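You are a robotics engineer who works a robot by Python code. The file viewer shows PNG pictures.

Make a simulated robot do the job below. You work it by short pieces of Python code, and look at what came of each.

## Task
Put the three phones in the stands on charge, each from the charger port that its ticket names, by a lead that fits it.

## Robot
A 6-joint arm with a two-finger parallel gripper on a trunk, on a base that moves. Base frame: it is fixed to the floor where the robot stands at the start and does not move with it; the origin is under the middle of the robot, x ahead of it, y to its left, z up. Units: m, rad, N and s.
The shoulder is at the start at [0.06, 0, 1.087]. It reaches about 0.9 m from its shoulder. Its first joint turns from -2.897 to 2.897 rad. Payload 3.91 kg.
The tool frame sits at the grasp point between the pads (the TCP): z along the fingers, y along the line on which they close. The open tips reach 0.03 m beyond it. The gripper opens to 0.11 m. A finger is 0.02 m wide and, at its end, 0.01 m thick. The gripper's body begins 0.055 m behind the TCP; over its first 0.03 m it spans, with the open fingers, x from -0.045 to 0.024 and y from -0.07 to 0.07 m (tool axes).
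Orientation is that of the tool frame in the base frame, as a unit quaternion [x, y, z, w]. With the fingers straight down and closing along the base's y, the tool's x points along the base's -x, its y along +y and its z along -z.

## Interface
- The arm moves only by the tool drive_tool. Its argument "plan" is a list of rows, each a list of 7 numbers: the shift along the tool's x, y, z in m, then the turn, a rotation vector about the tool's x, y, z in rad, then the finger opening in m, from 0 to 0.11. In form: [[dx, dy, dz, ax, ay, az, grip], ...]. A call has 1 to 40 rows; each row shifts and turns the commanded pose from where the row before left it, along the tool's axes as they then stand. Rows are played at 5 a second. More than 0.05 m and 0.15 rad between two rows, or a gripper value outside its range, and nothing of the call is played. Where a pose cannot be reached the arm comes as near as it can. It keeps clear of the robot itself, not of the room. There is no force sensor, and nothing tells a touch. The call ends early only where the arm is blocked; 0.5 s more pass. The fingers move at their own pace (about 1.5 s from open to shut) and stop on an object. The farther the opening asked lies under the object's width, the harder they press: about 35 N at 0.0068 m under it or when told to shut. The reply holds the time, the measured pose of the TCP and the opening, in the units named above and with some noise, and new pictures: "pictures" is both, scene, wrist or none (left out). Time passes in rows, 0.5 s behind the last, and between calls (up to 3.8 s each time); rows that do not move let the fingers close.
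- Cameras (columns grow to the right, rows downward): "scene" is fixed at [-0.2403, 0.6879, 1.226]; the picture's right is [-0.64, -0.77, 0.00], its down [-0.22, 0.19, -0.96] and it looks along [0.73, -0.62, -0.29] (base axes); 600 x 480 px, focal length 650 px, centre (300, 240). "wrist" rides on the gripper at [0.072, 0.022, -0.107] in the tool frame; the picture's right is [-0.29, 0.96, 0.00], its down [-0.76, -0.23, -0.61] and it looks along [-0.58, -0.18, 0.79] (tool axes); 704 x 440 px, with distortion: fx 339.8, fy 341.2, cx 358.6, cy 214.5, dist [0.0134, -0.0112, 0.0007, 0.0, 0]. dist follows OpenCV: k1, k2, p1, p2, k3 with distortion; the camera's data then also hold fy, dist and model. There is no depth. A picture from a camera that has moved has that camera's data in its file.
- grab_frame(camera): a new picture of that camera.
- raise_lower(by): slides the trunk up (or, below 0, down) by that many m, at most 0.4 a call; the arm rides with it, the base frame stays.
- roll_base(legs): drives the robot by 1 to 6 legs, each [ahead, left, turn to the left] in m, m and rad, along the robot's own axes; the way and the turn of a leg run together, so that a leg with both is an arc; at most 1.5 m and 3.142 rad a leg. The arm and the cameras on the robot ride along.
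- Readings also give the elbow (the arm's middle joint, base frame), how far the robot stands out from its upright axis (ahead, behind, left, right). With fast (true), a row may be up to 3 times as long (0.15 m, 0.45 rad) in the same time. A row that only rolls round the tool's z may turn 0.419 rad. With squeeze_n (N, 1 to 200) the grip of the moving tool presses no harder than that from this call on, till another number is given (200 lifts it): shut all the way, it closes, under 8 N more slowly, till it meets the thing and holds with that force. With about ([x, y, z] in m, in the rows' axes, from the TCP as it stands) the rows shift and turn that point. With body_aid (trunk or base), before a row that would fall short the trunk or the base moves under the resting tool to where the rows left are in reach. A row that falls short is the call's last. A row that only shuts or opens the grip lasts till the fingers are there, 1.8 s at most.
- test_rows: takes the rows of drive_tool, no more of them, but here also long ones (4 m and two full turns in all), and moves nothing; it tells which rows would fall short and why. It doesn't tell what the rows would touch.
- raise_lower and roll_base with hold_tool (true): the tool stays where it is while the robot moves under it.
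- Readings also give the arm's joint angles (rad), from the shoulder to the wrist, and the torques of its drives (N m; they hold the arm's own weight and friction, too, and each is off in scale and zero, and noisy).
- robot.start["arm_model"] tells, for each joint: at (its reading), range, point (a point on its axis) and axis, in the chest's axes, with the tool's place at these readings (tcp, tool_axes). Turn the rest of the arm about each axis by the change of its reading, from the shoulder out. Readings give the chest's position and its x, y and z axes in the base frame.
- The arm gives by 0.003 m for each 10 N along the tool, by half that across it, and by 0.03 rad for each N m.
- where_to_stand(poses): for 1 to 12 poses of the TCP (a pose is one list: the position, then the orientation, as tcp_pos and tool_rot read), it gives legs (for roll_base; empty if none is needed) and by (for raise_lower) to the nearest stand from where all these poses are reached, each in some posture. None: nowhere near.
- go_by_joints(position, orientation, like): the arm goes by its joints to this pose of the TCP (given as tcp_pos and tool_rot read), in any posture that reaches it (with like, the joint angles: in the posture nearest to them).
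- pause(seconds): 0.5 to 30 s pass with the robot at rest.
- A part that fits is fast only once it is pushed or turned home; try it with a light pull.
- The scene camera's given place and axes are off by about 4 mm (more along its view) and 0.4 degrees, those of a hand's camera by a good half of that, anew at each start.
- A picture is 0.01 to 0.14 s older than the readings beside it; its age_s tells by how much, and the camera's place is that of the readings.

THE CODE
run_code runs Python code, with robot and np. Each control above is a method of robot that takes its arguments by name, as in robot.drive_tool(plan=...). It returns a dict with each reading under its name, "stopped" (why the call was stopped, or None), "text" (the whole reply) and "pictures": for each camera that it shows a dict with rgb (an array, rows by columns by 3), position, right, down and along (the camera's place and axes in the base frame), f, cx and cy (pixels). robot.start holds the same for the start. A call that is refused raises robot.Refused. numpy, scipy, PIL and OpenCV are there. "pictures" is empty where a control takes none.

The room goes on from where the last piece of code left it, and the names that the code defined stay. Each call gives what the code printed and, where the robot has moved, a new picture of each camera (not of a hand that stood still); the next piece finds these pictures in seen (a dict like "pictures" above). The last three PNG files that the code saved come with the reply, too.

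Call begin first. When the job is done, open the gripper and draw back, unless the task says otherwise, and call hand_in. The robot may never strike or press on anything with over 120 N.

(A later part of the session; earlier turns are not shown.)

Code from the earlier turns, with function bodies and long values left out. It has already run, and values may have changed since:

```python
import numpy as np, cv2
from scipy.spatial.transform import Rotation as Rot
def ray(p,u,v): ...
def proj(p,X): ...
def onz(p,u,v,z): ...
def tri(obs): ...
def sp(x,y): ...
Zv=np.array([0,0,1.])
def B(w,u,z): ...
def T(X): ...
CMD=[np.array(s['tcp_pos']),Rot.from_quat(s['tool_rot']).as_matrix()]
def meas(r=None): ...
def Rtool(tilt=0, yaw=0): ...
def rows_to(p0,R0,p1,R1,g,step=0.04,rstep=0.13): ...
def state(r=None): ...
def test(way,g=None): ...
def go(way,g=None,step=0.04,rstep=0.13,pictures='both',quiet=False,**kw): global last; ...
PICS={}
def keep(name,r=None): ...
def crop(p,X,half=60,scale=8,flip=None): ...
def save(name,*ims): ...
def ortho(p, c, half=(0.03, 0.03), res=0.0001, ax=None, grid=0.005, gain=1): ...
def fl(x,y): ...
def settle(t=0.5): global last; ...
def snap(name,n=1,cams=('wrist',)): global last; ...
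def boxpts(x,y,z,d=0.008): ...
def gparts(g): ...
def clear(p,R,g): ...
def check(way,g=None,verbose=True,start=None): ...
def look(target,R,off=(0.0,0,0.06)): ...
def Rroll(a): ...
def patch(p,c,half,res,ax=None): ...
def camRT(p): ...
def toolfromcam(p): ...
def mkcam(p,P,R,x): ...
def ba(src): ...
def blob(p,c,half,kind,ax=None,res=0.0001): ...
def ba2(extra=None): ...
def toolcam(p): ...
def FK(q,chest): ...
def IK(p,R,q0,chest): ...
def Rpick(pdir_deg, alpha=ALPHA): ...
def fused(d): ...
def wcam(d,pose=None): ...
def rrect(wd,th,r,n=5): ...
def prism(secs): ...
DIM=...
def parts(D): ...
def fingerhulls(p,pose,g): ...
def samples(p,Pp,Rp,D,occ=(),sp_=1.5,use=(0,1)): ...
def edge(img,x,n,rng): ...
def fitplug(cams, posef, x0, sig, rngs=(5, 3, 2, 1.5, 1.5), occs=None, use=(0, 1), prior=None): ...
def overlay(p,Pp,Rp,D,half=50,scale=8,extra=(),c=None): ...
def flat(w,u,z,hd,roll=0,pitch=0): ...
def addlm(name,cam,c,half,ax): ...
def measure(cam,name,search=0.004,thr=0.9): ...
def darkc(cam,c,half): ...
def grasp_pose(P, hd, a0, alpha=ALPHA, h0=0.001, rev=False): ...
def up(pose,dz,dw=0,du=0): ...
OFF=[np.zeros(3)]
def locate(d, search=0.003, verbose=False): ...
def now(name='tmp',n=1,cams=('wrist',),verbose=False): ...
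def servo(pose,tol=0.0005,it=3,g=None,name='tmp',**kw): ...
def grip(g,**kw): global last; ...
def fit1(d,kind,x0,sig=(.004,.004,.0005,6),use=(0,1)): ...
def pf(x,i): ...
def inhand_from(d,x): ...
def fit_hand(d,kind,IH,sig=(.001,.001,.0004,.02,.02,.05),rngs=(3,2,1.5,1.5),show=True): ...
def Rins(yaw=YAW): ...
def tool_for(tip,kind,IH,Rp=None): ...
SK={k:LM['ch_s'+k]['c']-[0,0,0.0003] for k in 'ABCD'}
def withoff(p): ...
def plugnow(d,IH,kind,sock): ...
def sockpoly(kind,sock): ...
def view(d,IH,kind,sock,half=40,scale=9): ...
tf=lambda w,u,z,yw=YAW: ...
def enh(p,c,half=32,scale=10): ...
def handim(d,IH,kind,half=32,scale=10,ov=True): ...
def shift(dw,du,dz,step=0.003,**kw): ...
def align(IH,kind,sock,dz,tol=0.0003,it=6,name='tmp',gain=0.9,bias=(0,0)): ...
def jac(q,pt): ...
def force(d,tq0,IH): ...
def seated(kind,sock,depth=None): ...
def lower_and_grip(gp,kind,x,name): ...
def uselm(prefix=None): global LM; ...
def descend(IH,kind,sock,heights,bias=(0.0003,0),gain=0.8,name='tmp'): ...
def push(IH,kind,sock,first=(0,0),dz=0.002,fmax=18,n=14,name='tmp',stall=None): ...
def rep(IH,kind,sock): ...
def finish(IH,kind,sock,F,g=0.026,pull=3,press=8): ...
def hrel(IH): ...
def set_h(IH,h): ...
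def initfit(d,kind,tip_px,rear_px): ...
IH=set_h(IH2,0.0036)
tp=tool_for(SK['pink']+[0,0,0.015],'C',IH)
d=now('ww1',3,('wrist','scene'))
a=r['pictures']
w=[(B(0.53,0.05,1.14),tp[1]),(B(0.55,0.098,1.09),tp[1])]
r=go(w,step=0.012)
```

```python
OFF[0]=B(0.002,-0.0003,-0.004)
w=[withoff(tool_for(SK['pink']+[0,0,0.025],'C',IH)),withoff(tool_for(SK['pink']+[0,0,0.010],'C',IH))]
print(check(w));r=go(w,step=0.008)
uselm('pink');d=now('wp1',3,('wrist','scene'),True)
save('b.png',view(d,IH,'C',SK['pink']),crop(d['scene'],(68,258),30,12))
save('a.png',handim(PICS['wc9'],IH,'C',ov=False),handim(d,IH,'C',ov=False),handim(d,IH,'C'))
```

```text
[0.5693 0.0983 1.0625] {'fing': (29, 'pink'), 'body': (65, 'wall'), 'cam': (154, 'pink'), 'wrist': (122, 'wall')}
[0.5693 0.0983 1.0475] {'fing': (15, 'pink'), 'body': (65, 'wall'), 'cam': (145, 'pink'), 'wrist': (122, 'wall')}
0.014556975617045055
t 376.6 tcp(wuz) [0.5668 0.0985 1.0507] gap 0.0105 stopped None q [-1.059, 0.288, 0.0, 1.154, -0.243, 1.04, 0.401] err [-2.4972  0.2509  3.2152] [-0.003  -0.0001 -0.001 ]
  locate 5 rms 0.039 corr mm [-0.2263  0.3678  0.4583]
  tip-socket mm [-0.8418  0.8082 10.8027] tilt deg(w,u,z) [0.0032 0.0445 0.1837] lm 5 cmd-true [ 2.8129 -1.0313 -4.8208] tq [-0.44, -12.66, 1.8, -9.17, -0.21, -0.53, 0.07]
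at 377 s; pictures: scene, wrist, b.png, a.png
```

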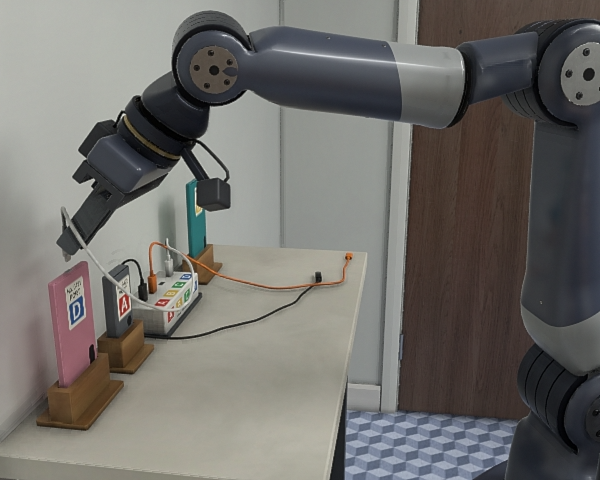

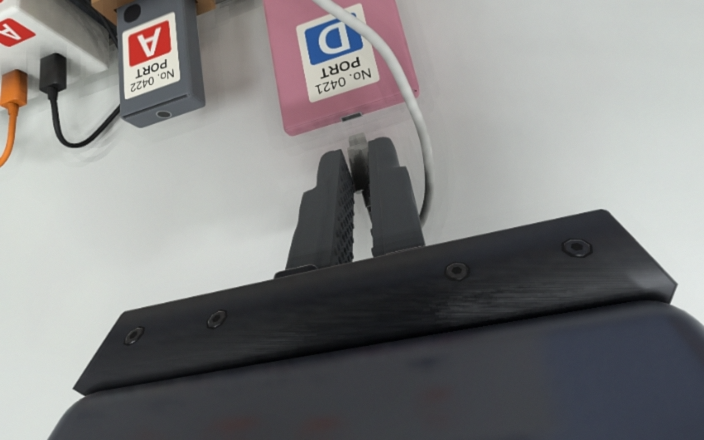

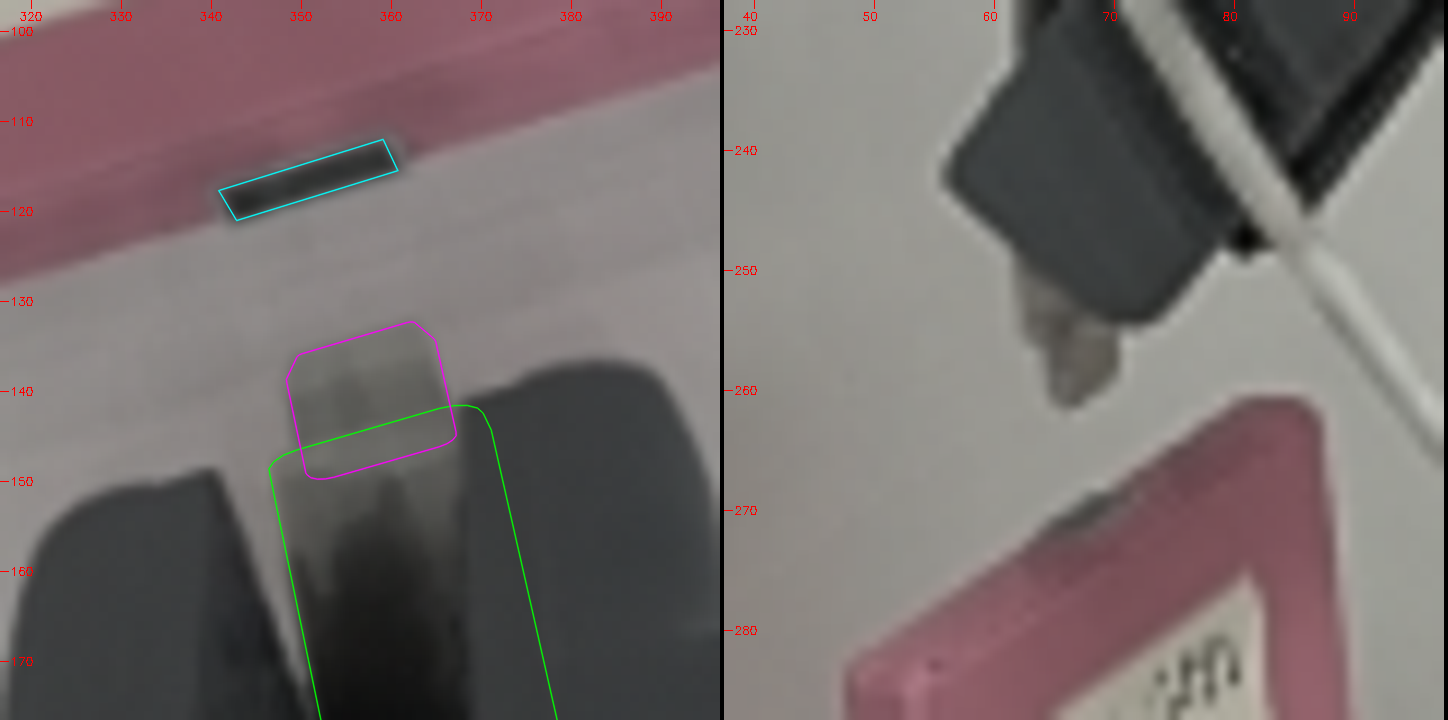

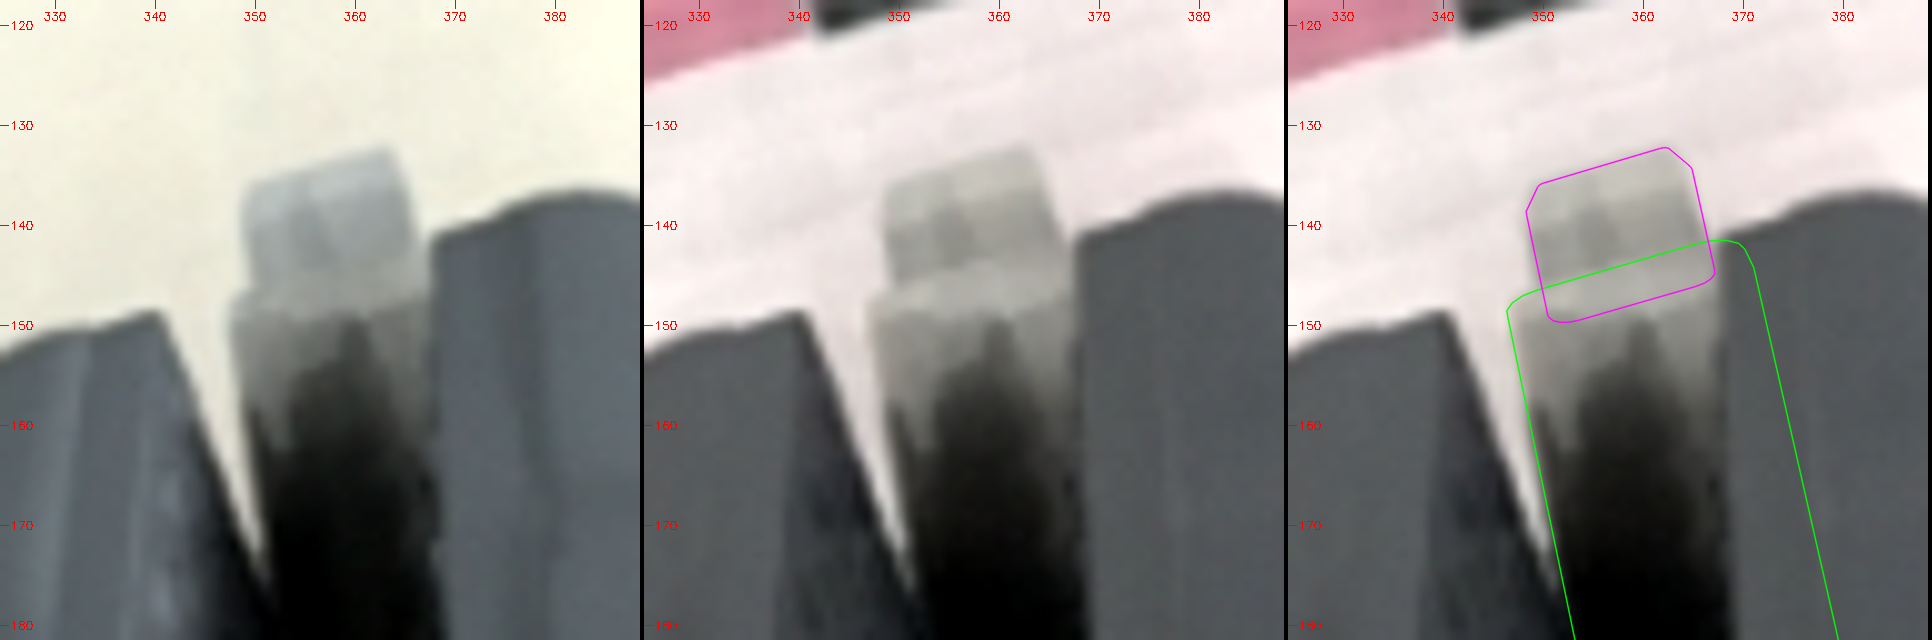

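```python
d,e=descend(IH,'C',SK['pink'],[0.0085,0.0065,0.005,0.0035,0.0022,0.001],bias=(0,0),gain=0.55)
TQ0=np.array(d['tq'])
d=now('wp2',3,('wrist','scene'),True)
save('b.png',view(d,IH,'C',SK['pink'],half=30,scale=12),crop(d['scene'],(68,262),20,18))
```

```text
tip-socket mm [-0.815   0.8308 10.8534] tilt deg(w,u,z) [0.0106 0.0435 0.1825] lm 5 cmd-true [ 2.7868 -1.0493 -4.8711] tq [-0.53, -12.84, 1.64, -8.92, -0.22, -0.56, 0.03]
  tip-socket mm [-0.2195  0.3172  8.9699] tilt deg(w,u,z) [0.0255 0.0282 0.1493] lm 5 cmd-true [ 2.6497 -0.9961 -5.3349] tq [-0.44, -12.75, 1.62, -8.8, -0.22, -0.51, 0.06]
  tip-socket mm [-0.0617 -0.1248  6.7594] tilt deg(w,u,z) [0.0393 0.0382 0.1696] lm 5 cmd-true [ 2.6059 -0.7111 -5.5985] tq [-0.35, -12.72, 1.83, -8.88, -0.2, -0.53, 0.03]
  tip-socket mm [-0.2178  0.0876  4.346 ] tilt deg(w,u,z) [ 0.0583 -0.0273  0.1865] lm 6 cmd-true [ 2.8401 -0.8351 -4.9179] tq [-0.42, -12.84, 1.62, -9.06, -0.23, -0.55, 0.06]
  tip-socket mm [-0.203   0.0999  4.354 ] tilt deg(w,u,z) [ 0.0602 -0.0309  0.1889] lm 6 cmd-true [ 2.9475 -0.8933 -5.7705] tq [-0.41, -12.47, 1.68, -8.89, -0.2, -0.55, 0.04]
  tip-socket mm [0.1803 0.4814 1.8936] tilt deg(w,u,z) [ 0.0389 -0.0105  0.1549] lm 5 cmd-true [ 2.6619 -1.358  -5.4723] tq [-0.41, -12.58, 1.57, -9.03, -0.25, -0.53, 0.05]
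  tip-socket mm [-0.26    0.1346  1.2018] tilt deg(w,u,z) [0.0999 0.015  0.2453] lm 5 cmd-true [ 2.9864 -1.1982 -5.6847] tq [-0.35, -12.04, 1.75, -8.63, -0.27, -0.35, 0.03]
  locate 5 rms 0.046 corr mm [0.2456 0.3462 0.3017]
  tip-socket mm [-0.2547  0.1327  1.1981] tilt deg(w,u,z) [0.098  0.0139 0.2445] lm 5 cmd-true [ 2.9818 -1.1978 -5.6805] tq [-0.21, -12.2, 1.72, -8.5, -0.24, -0.34, 0.06]
at 385 s; pictures: scene, wrist, b.png
```

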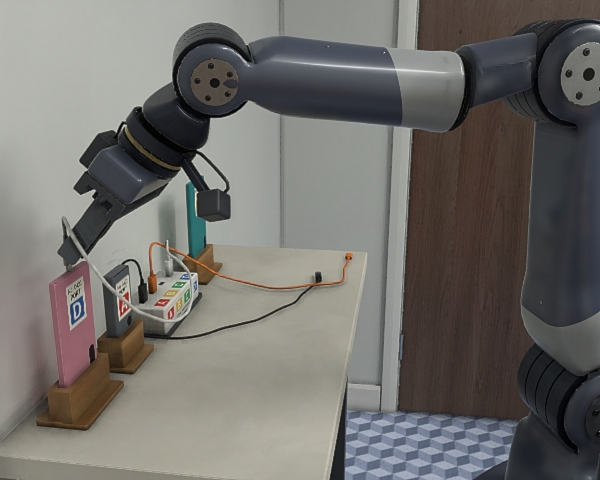

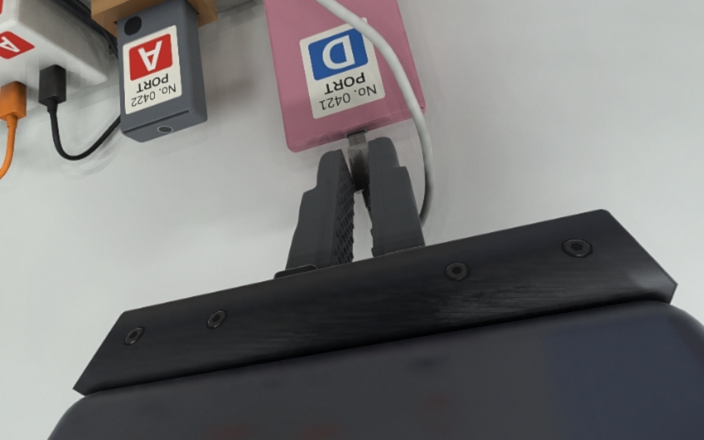

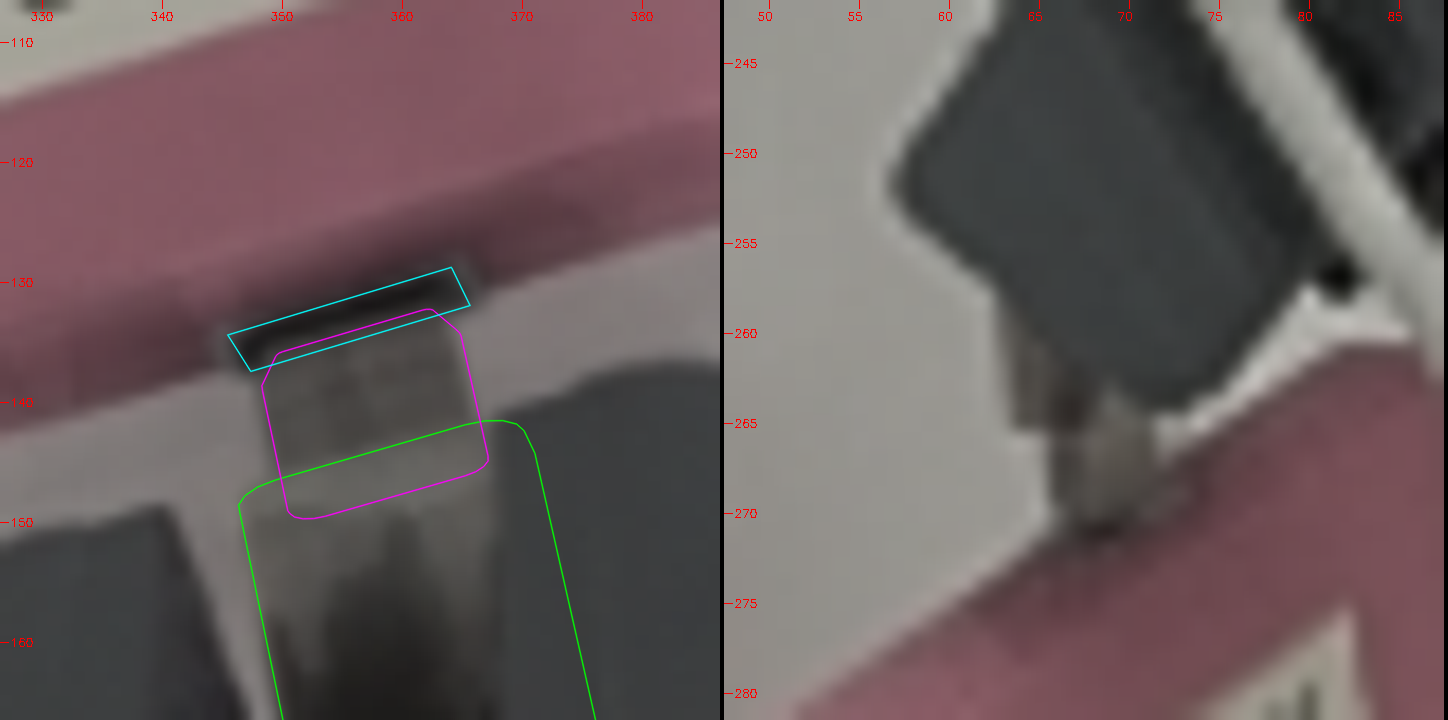

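```python
TQ0=np.array([-0.42,-12.7,1.65,-8.95,-0.22,-0.54,0.05])
d,e,F=push(IH,'C',SK['pink'],first=(0.0001,0),dz=0.0015,fmax=15,n=14)
d=now('wp3',3,('wrist','scene'),True)
save('b.png',view(d,IH,'C',SK['pink'],half=30,scale=12),crop(d['scene'],(68,262),20,18))
```

```text
e mm [ 0.23 -0.07 -0.01] F [ 0.3 -0.   2.2] tilt [ 0.05 -0.1   0.18] lm 5
  e mm [-0.14 -0.17 -0.41] F [0.2 0.5 3.8] tilt [ 0.12 -0.27  0.1 ] lm 5
  e mm [-0.22 -0.1  -0.72] F [ 0.4 -0.8  4.9] tilt [ 0.04 -0.35  0.11] lm 5
  e mm [-0.33 -0.2  -1.65] F [0.5 0.5 7.3] tilt [ 0.17 -0.5   0.27] lm 5
  e mm [-0.62 -0.16 -2.01] F [0.2 0.6 9.4] tilt [ 0.2  -0.71  0.25] lm 5
  e mm [-0.11 -0.12 -2.75] F [-0.1  0.7 10.4] tilt [ 0.19 -0.76  0.26] lm 5
  e mm [-0.11 -0.07 -6.03] F [0.3 0.5 8.5] tilt [ 0.19 -0.68  0.24] lm 5
  e mm [ 0.24 -0.09 -6.29] F [ 0.4  0.6 10.9] tilt [ 0.17 -0.82  0.22] lm 5
  locate 5 rms 0.018 corr mm [-0.4175  0.1194 -0.5165]
  tip-socket mm [ 0.235  -0.0901 -6.2888] tilt deg(w,u,z) [ 0.1652 -0.8196  0.2232] lm 5 cmd-true [ 3.1501 -0.9379 -9.8504] tq [-0.09, -6.55, 1.74, -3.71, 0.22, 1.15, 0.04]
at 395 s; pictures: scene, wrist, b.png
```

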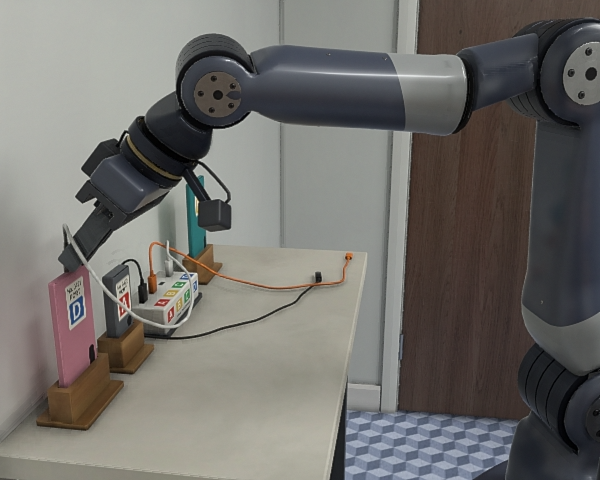

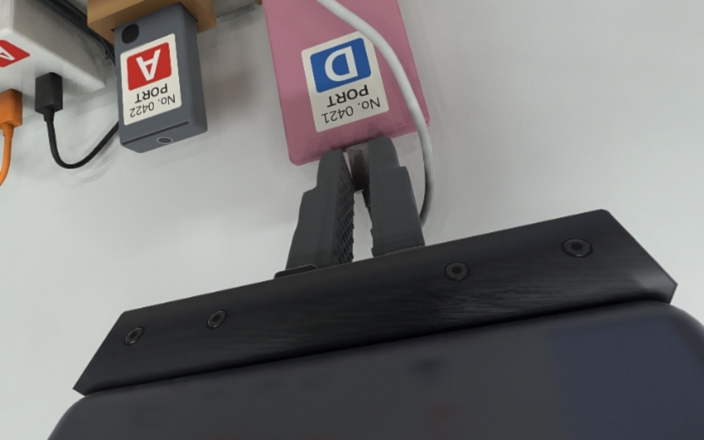

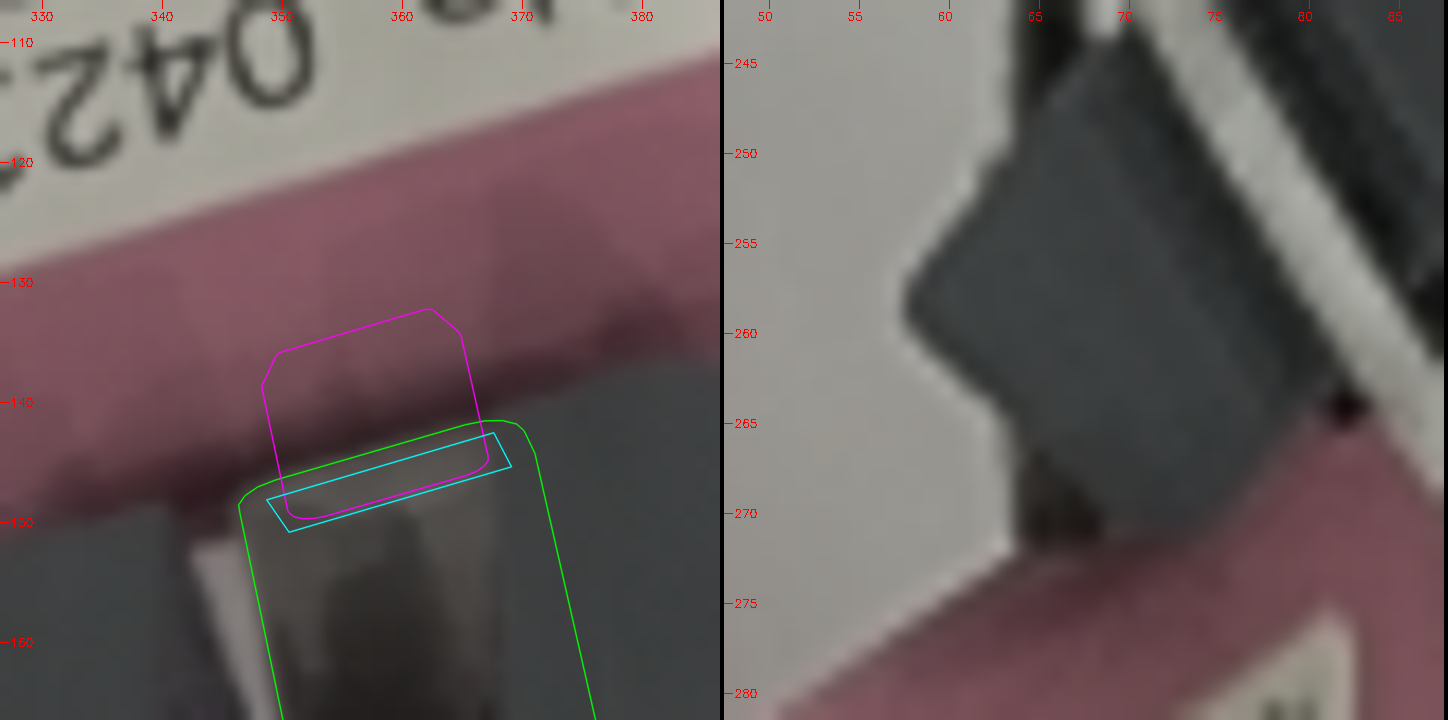

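```python
shift(0,0,-0.002,step=0.001);e,F=rep(IH,'C',SK['pink'])
def finish(IH,kind,sock,F,g=0.022,pull=1.0,press=7):
    k=0.00062
    shift(0,0,(F[2]-3)*k,step=0.0015);e,F=rep(IH,kind,sock)
    shift(0,0,(F[2]+pull)*k,step=0.001);e,F=rep(IH,kind,sock)
    shift(0,0,(F[2]-press)*k,step=0.001);e,F=rep(IH,kind,sock)
    shift(0,0,(F[2]-1)*k,step=0.0015);e,F=rep(IH,kind,sock)
    grip(g)
    c0=(CMD[0].copy(),CMD[1].copy())
    go([(c0[0]-c0[1][:,2]*0.015+B(-0.004,0,0),c0[1]),(c0[0]-c0[1][:,2]*0.04+B(-0.012,0,0),c0[1])],step=0.008,pictures=None)
    d=now('fin',3,('wrist','scene'),True)
    save('a.png',overlay(d['cam'],*seated(kind,sock),DIM[kind],half=45,scale=8),crop(d['cam'],proj(d['cam'],B(*sock)+Zv*0.006),45,8))
    return d
d=finish(IH,'C',SK['pink'],F)
save('b.png',crop(d['scene'],(75,255),40,10))
```

```text
e mm [ 0.37 -0.11 -6.41] F [-0.3  0.4 12.7]
  e mm [ 0.12 -0.09 -6.33] F [ 0.1 -0.5  6.2]
  e mm [ 0.27 -0.15 -6.36] F [ 0.6 -0.1 -2. ]
  e mm [ 0.29 -0.09 -6.38] F [0.2 1.  5. ]
  e mm [ 0.19 -0.11 -6.33] F [ 0.3 -0.  -0.1]
t 402.8 tcp(wuz) [0.5671 0.0978 1.0346] gap 0.0219 stopped None q [-1.056, 0.29, 0.0, 1.201, -0.248, 0.993, 0.41] err [-3.0045  0.4942  4.2069] [-0.0036  0.0001 -0.0028]
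t 404.6 tcp(wuz) [0.529  0.0976 1.0646] gap 0.0219 stopped None q [-1.089, 0.192, 0.0, 1.227, -0.26, 1.072, 0.426] err [-3.4662  0.3806  3.5671] [-0.0019  0.0008 -0.0034]
  locate 3 rms 0.102 corr mm [0.2898 0.1315 1.4042]
at 405 s; pictures: scene, wrist, a.png, b.png
```

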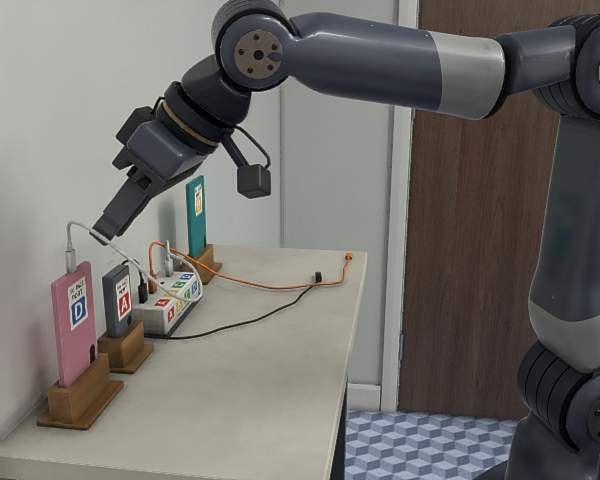

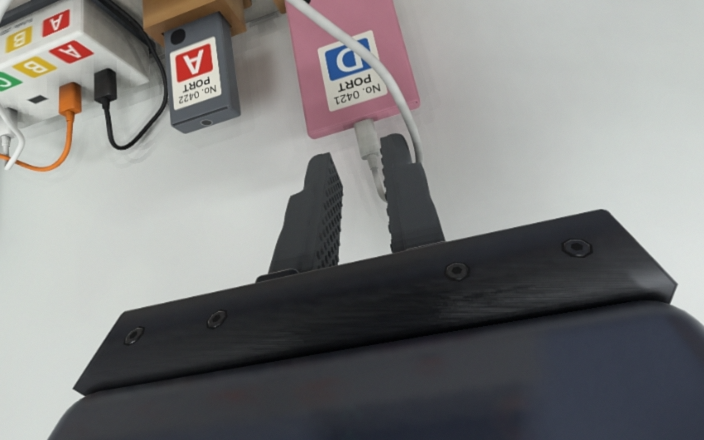

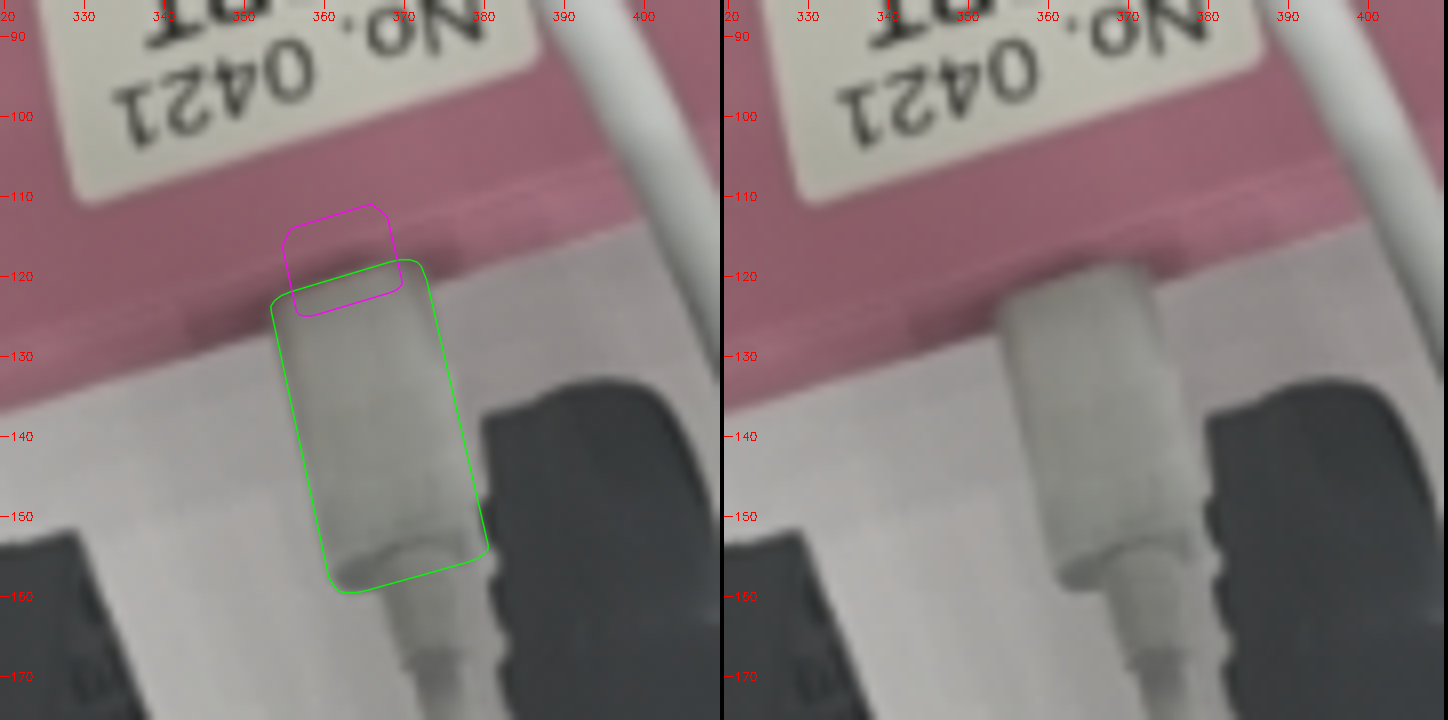

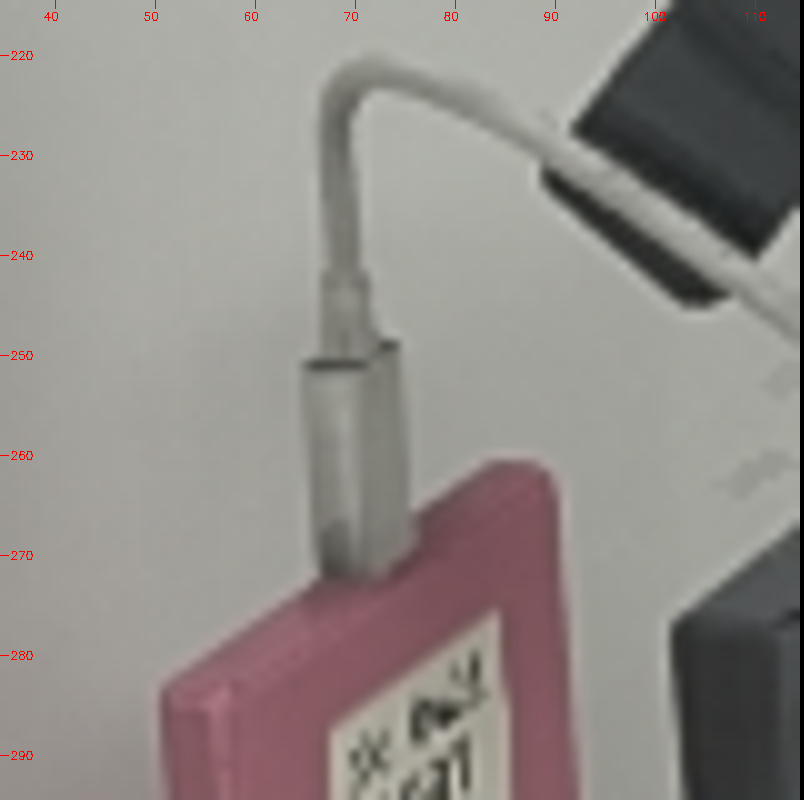

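```python
grip(0.006)
c0=(CMD[0].copy(),CMD[1].copy())
go([up(c0,0.0,0.006,-0.015),up(c0,0.025,0.004,-0.03)],step=0.005,pictures=None)
d=now('fin2',2,('wrist','scene'))
save('b.png',crop(d['scene'],(110,250),(80,70),6))
```

```text
t 405.7 tcp(wuz) [0.5292 0.0971 1.0649] gap 0.0056 stopped None q [-1.087, 0.19, 0.0, 1.229, -0.262, 1.066, 0.426] err [-3.2225 -0.0997  3.8671] [ 0.0001 -0.003  -0.0021]
t 408.2 tcp(wuz) [0.5334 0.0698 1.0904] gap 0.0056 stopped None q [-1.012, 0.185, 0.0, 1.161, -0.201, 1.122, 0.326] err [-2.9778  2.6109  4.3671] [-0.0013 -0.0061 -0.0024]
at 409 s; pictures: scene, wrist, b.png
```

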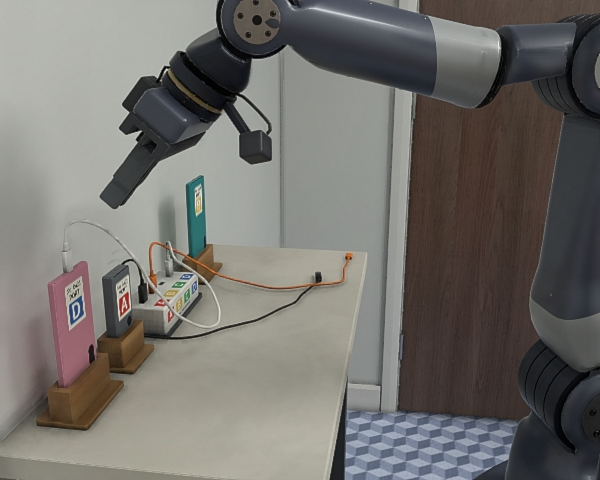

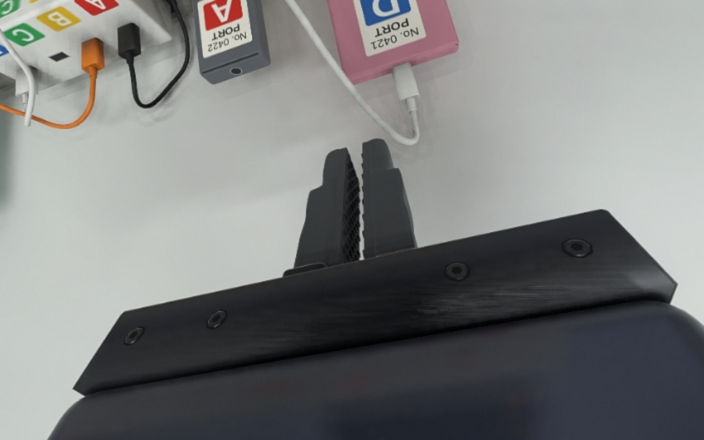

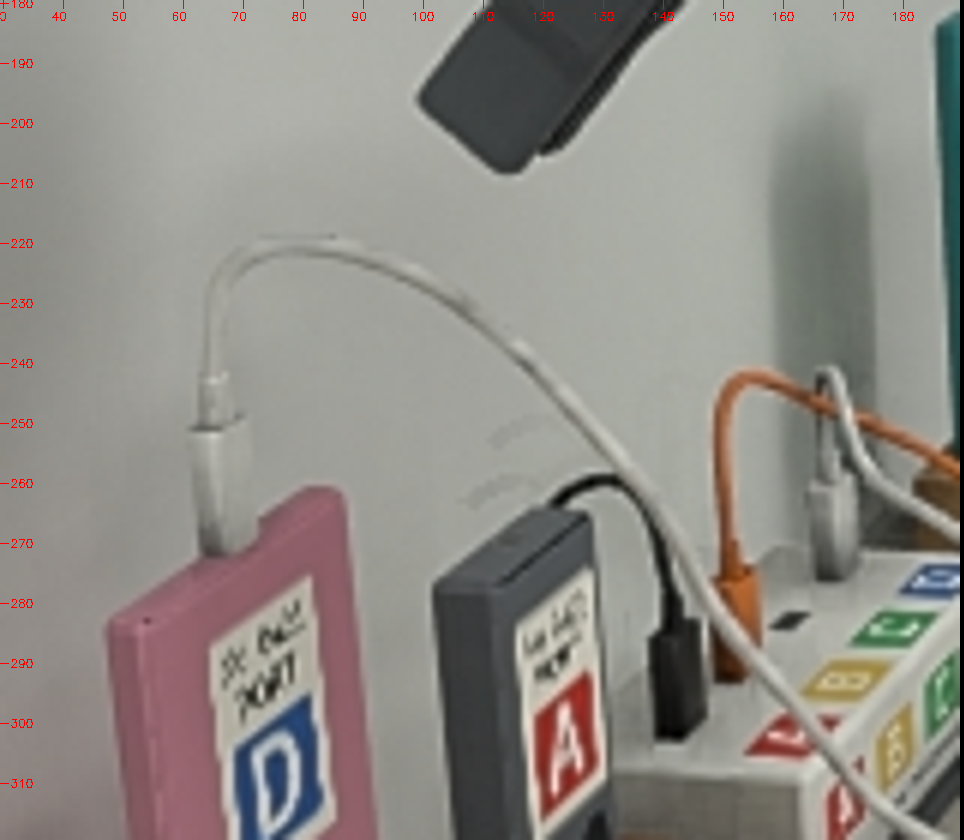

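```python
uselm()
w=[(B(0.45,0.0,1.10),Rtool(30)),(B(0.40,-0.15,1.08),Rtool(20))]
go(w,pictures=None);grip(0.09);d=now('ov2',2,('wrist','scene'))
save('a.png',d['wrist']['rgb'][::-1,::-1],d['scene']['rgb'])
w=[(B(0.38,-0.35,1.0),Rtool(10,50)),up(grasp_pose((0.346,-0.449),-90,-0.015,40),0.05)]
print(check(w),test(w));go(w,g=0.07,pictures=None);d=now('oc1',2)
```

```text
t 411.1 tcp(wuz) [ 0.3984 -0.149   1.0829] gap 0.0056 stopped None q [-0.346, 0.012, 0.0, 1.251, 0.133, 1.548, -0.36] err [-1.562   0.9582  2.9   ] [-0.0047 -0.0047 -0.0028]
t 412.4 tcp(wuz) [ 0.3992 -0.1488  1.0837] gap 0.0902 stopped None q [-0.349, 0.014, 0.0, 1.248, 0.129, 1.552, -0.358] err [-0.7995  1.2201  3.7   ] [-0.0042 -0.0003 -0.0029]
[ 0.38 -0.35  1.  ] {'fing': (119, 'table'), 'body': (134, 'teal'), 'cam': (226, 'table'), 'wrist': (197, 'wall')}
[ 0.346  -0.4174  0.9286] {'fing': (52, 'table'), 'body': (80, 'table'), 'cam': (186, 'table'), 'wrist': (137, 'table')}
0.05170000000000008 every row is in reach
t 416.7 tcp(wuz) [ 0.3457 -0.4163  0.9319] gap 0.0703 stopped None q [-0.087, 0.251, 0.0, 1.639, -0.92, 0.883, -1.731] err [-0.2855  1.1187  3.2559] [ 0.0014 -0.0023 -0.0039]
at 417 s; pictures: scene, wrist, a.png
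```

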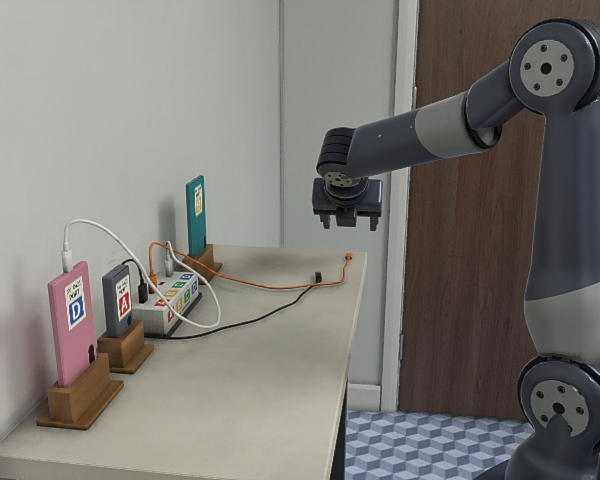

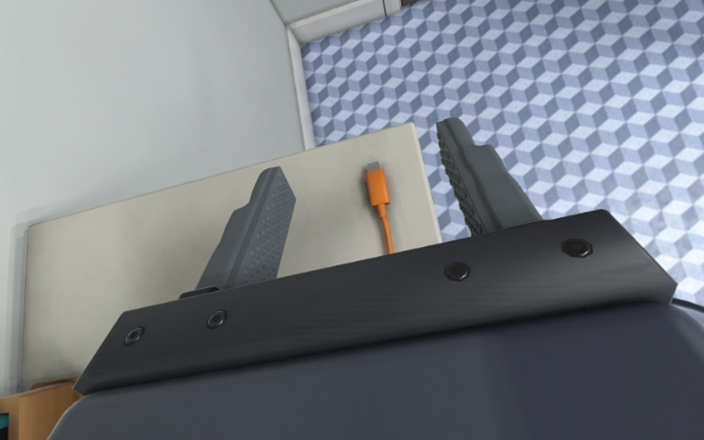

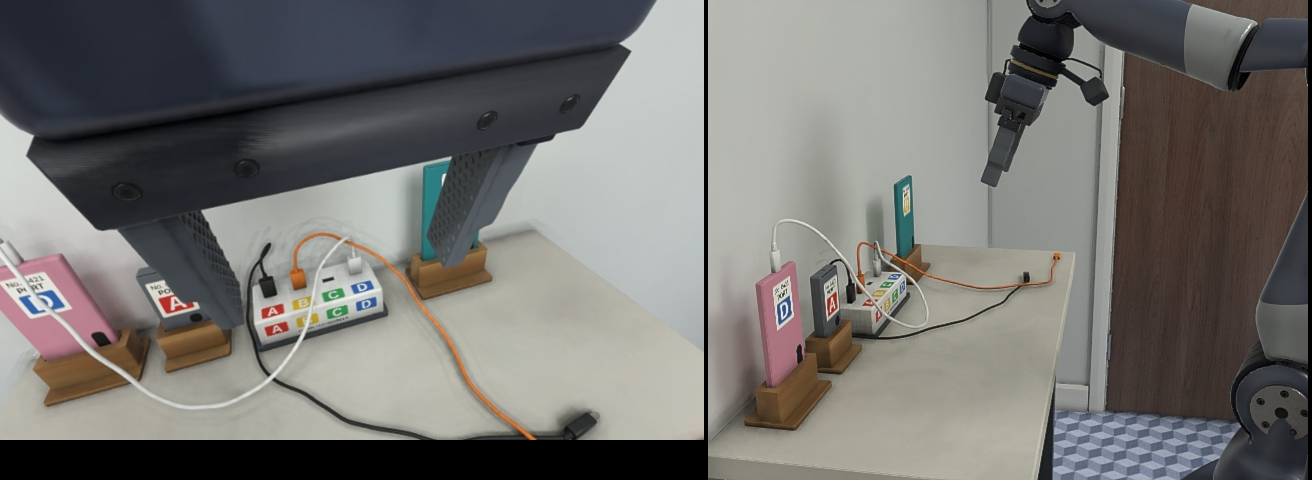

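```python
x0=initfit(d,'C',(373,163),(380,204));x2,im=fit1(d,'C',x0,sig=(.004,.004,.00002,8))
grip(0.026)
gC=grasp_pose(x2[:2],x2[3],-0.015,40,h0=0.0005);print(check([gC]),test([gC]))
OFF[0]=B(0.0005,-0.001,-0.003)
d=servo(up(gC,0.012),it=2,name='oc2',step=0.015)
x,im2=fit1(d,'C',x2,sig=(.004,.004,.00002,8));save('a.png',im,im2)
```

```text
plug [  0.347   -0.4548   0.854  -90.0642] sd [0.0001 0.0001 0.     0.3138] rms 0.21 57
t 418.1 tcp(wuz) [ 0.3459 -0.4162  0.9323] gap 0.0259 stopped None q [-0.087, 0.253, 0.0, 1.637, -0.918, 0.887, -1.733] err [-0.0783  1.203   3.6559] [ 0.0007 -0.004  -0.0043]
[ 0.3471 -0.4232  0.8781] {'fing': (1, 'table'), 'body': (29, 'table'), 'cam': (135, 'table'), 'wrist': (86, 'table')}
0.0011999999999999789 every row is in reach
  servo err mm [-0.3658  0.9889  0.3637] rot [-0.0013  0.0025  0.004 ] lm 0
  servo err mm [ 1.1413  0.5413 -0.7622] rot [-0.001   0.0029  0.0044] lm 0
plug [  0.3467  -0.455    0.854  -90.8193] sd [0.     0.     0.     0.2028] rms 0.20 79
at 421 s; pictures: scene, wrist, a.png
```

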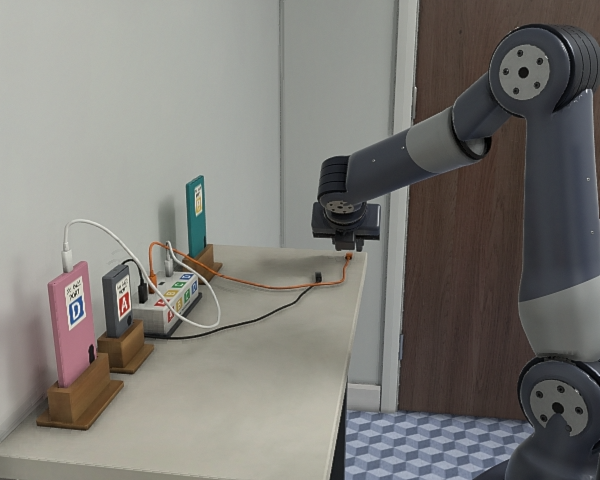

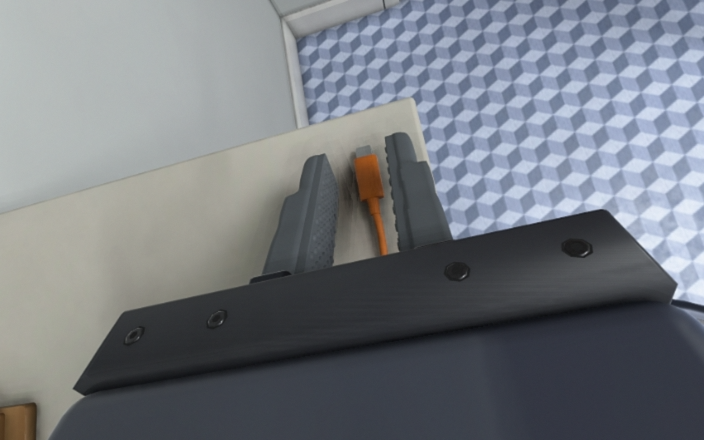

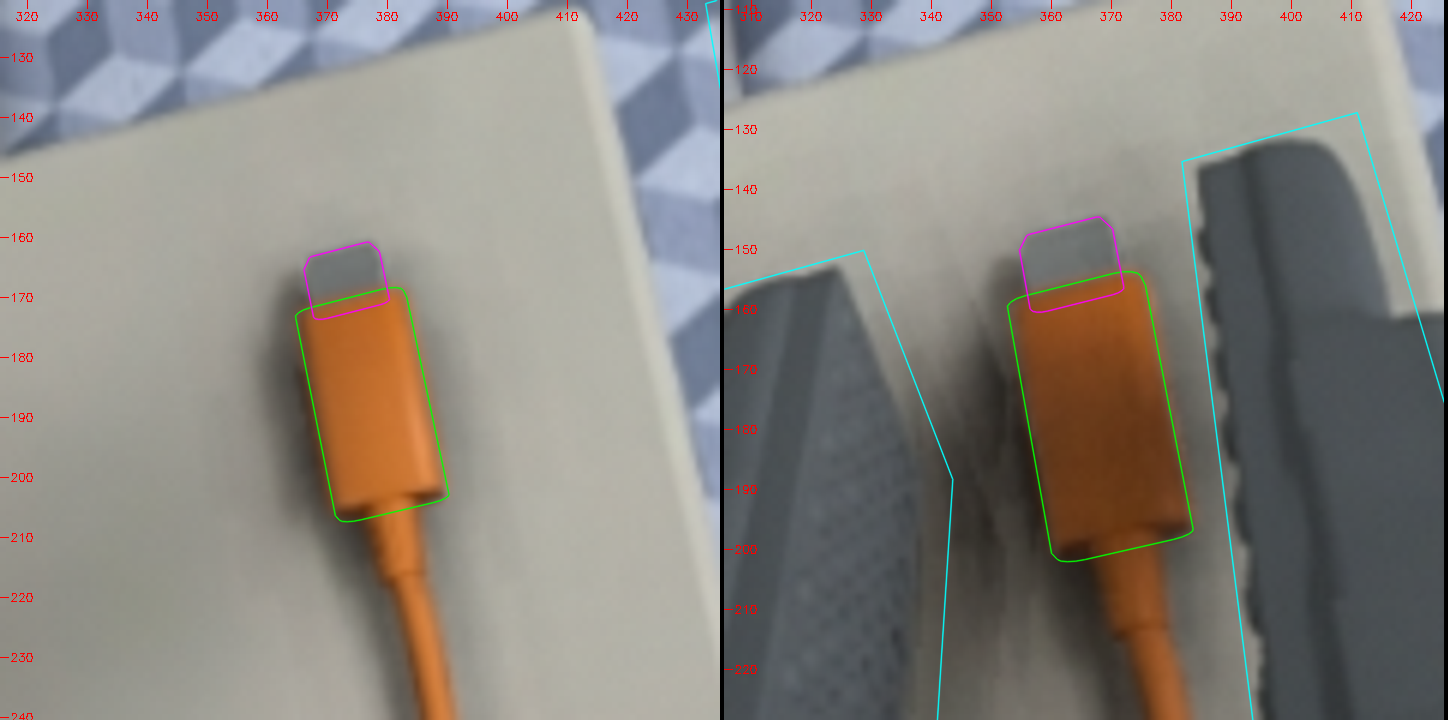

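```python
gC=grasp_pose((x[:2]+x2[:2])/2,(x[3]+x2[3])/2,-0.015,40,h0=0.0005)
d,x,im1,im2=lower_and_grip(gC,'C',x,'oc3');save('a.png',im1,im2)
IH=list(inhand_from(d,x));print(IH,hrel(IH))
c0=(CMD[0].copy(),CMD[1].copy())
go([up(c0,0.015)],step=0.005,pictures=None)
go([up(c0,0.06,0.02,0.03)],step=0.015,pictures=None);d=now('oc4',2)
IH2,im=fit_hand(d,'C',IH,sig=(.001,.001,.00005,.01,.01,.02));save('b.png',im)
```

```text
servo err mm [-0.353  -1.3627  0.2444] rot [0.0017 0.0019 0.0021] lm 0
  tcp-target mm [-0.0695 -0.574  -0.5121] cmd-true [ 0.9921 -0.2585 -3.3419] [-0.52, -12.33, 1.62, -7.4, -0.6, 0.15, 0.0]
plug [  0.3471  -0.454    0.8541 -89.7575] sd [0.0001 0.     0.     0.2439] rms 0.27 83
t 424.4 tcp(wuz) [ 0.3479 -0.4234  0.8772] gap 0.0105 stopped None q [-0.075, 0.34, 0.0, 1.709, -1.035, 0.789, -1.552] err [-0.1789  0.7239  2.91  ] [ 0.0036 -0.0036  0.0033]
  tcp-target mm [-0.3738 -0.522  -0.5832] 0.0105 [-0.29, -11.42, 1.59, -6.43, -0.44, 0.31, -0.02]
plug [  0.3479  -0.4536   0.8541 -89.3264] sd [0.0001 0.     0.     1.1899] rms 0.14 20
[array([ 0.0012, -0.0012,  0.0379]), array([[ 0.6456, -0.0161,  0.7635],
       [-0.0183, -0.9998, -0.0056],
       [ 0.7634, -0.0104, -0.6458]])] 0.0034984047444268406
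t 426.0 tcp(wuz) [ 0.3467 -0.4228  0.8936] gap 0.0105 stopped None q [-0.073, 0.316, 0.0, 1.688, -0.997, 0.812, -1.609] err [-1.3536  1.3566  4.31  ] [ 0.0029 -0.0053  0.0029]
t 427.2 tcp(wuz) [ 0.365  -0.3921  0.9366] gap 0.0105 stopped None q [-0.171, 0.258, 0.0, 1.613, -0.916, 0.963, -1.679] err [-3.0707  2.0159  2.31  ] [ 0.0036 -0.0036  0.0033]
  inhand d(a,b,h)mm [ 0.005  -0.1809  0.0001] rot deg [-0.0482 -0.3167  0.7132] sd [0.0465 0.084  0.05  ] [0.5659 0.4677 0.7965] rms 0.13 23
at 428 s; pictures: scene, wrist, a.png, b.png
```

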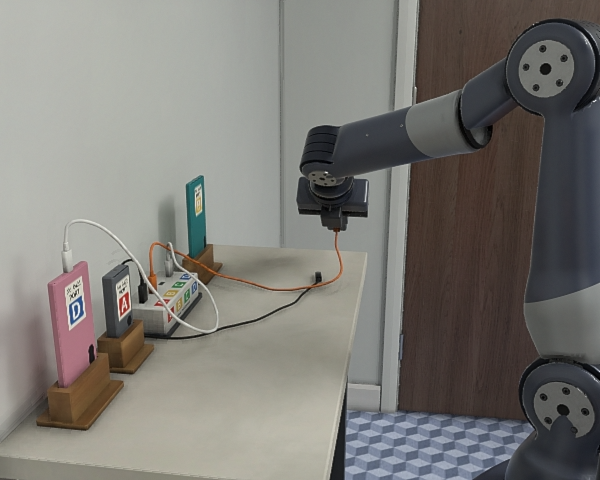

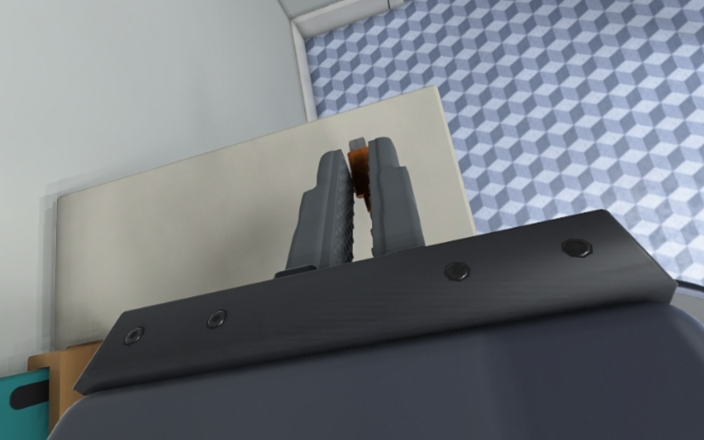

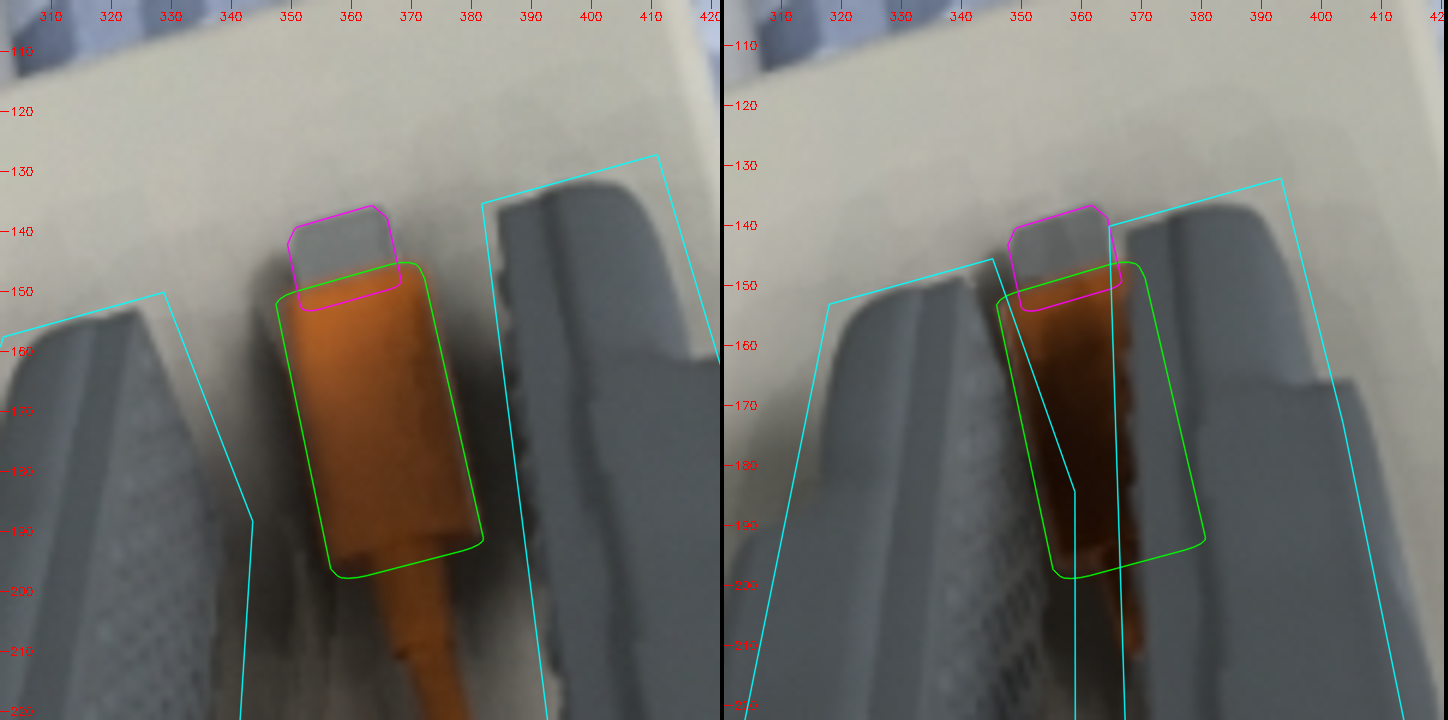

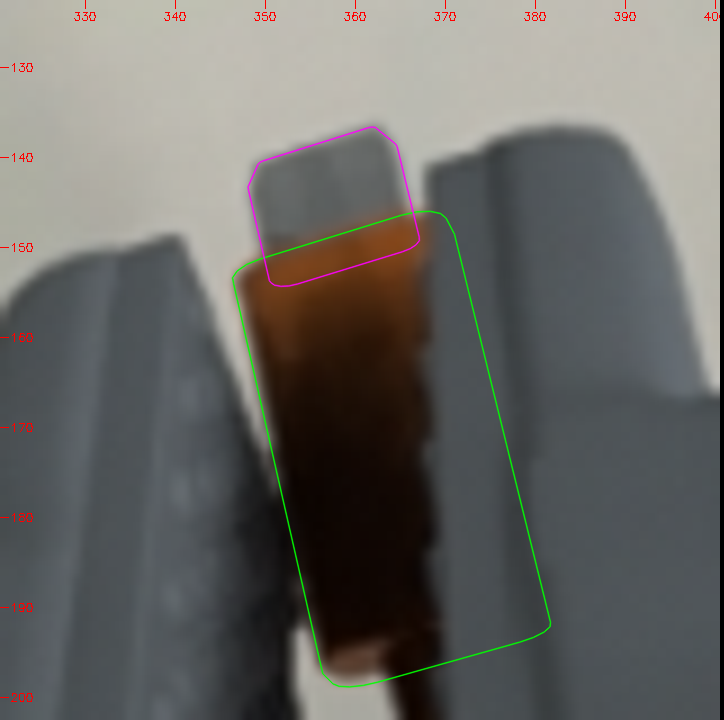

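```python
IH=set_h([IH2[0],Rot.from_matrix([IH[1],IH2[1]]).mean().as_matrix()],0.0036)
tp=tool_for(SK['teal']+[0,0,0.015],'C',IH)
w=[(B(0.40,-0.38,0.99),Rpick(-85,60)),(B(0.42,-0.36,1.02),Rtool(12,60)),(B(0.44,-0.35,1.06),Rtool(30,20)),(B(0.46,-0.34,1.09),tp[1])]
print(check(w),test(w))
r=go(w[:2],step=0.02,rstep=0.1);a=r['pictures']
r=go(w[2:],step=0.02,rstep=0.1);save('a.png',a['scene']['rgb'],a['wrist']['rgb'])
```

```text
[ 0.4  -0.38  0.99] {'fing': (70, 'table'), 'body': (105, 'table'), 'cam': (204, 'teal'), 'wrist': (154, 'teal')}
[ 0.42 -0.36  1.02] {'fing': (112, 'table'), 'body': (102, 'teal'), 'cam': (207, 'teal'), 'wrist': (157, 'wall')}
[ 0.44 -0.35  1.06] {'fing': (119, 'teal'), 'body': (116, 'teal'), 'cam': (236, 'teal'), 'wrist': (162, 'wall')}
[ 0.46 -0.34  1.09] {'fing': (112, 'teal'), 'body': (163, 'wall'), 'cam': (241, 'table'), 'wrist': (212, 'wall')}
0.06990260946894233 every row is in reach
t 431.6 tcp(wuz) [ 0.4173 -0.3573  1.0232] gap 0.0105 stopped None q [0.07, 0.56, 0.0, 0.738, 0.215, 1.895, -1.782] err [-2.7106  2.7199  3.2   ] [-0.0041 -0.0002 -0.0061]
t 434.7 tcp(wuz) [ 0.4572 -0.3383  1.0932] gap 0.0105 stopped None q [0.103, 0.29, 0.0, 1.031, 0.522, 1.333, -0.798] err [-2.8425  1.7372  3.2   ] [-0.0004 -0.0035  0.0008]
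at 435 s; pictures: scene, wrist, a.png
```

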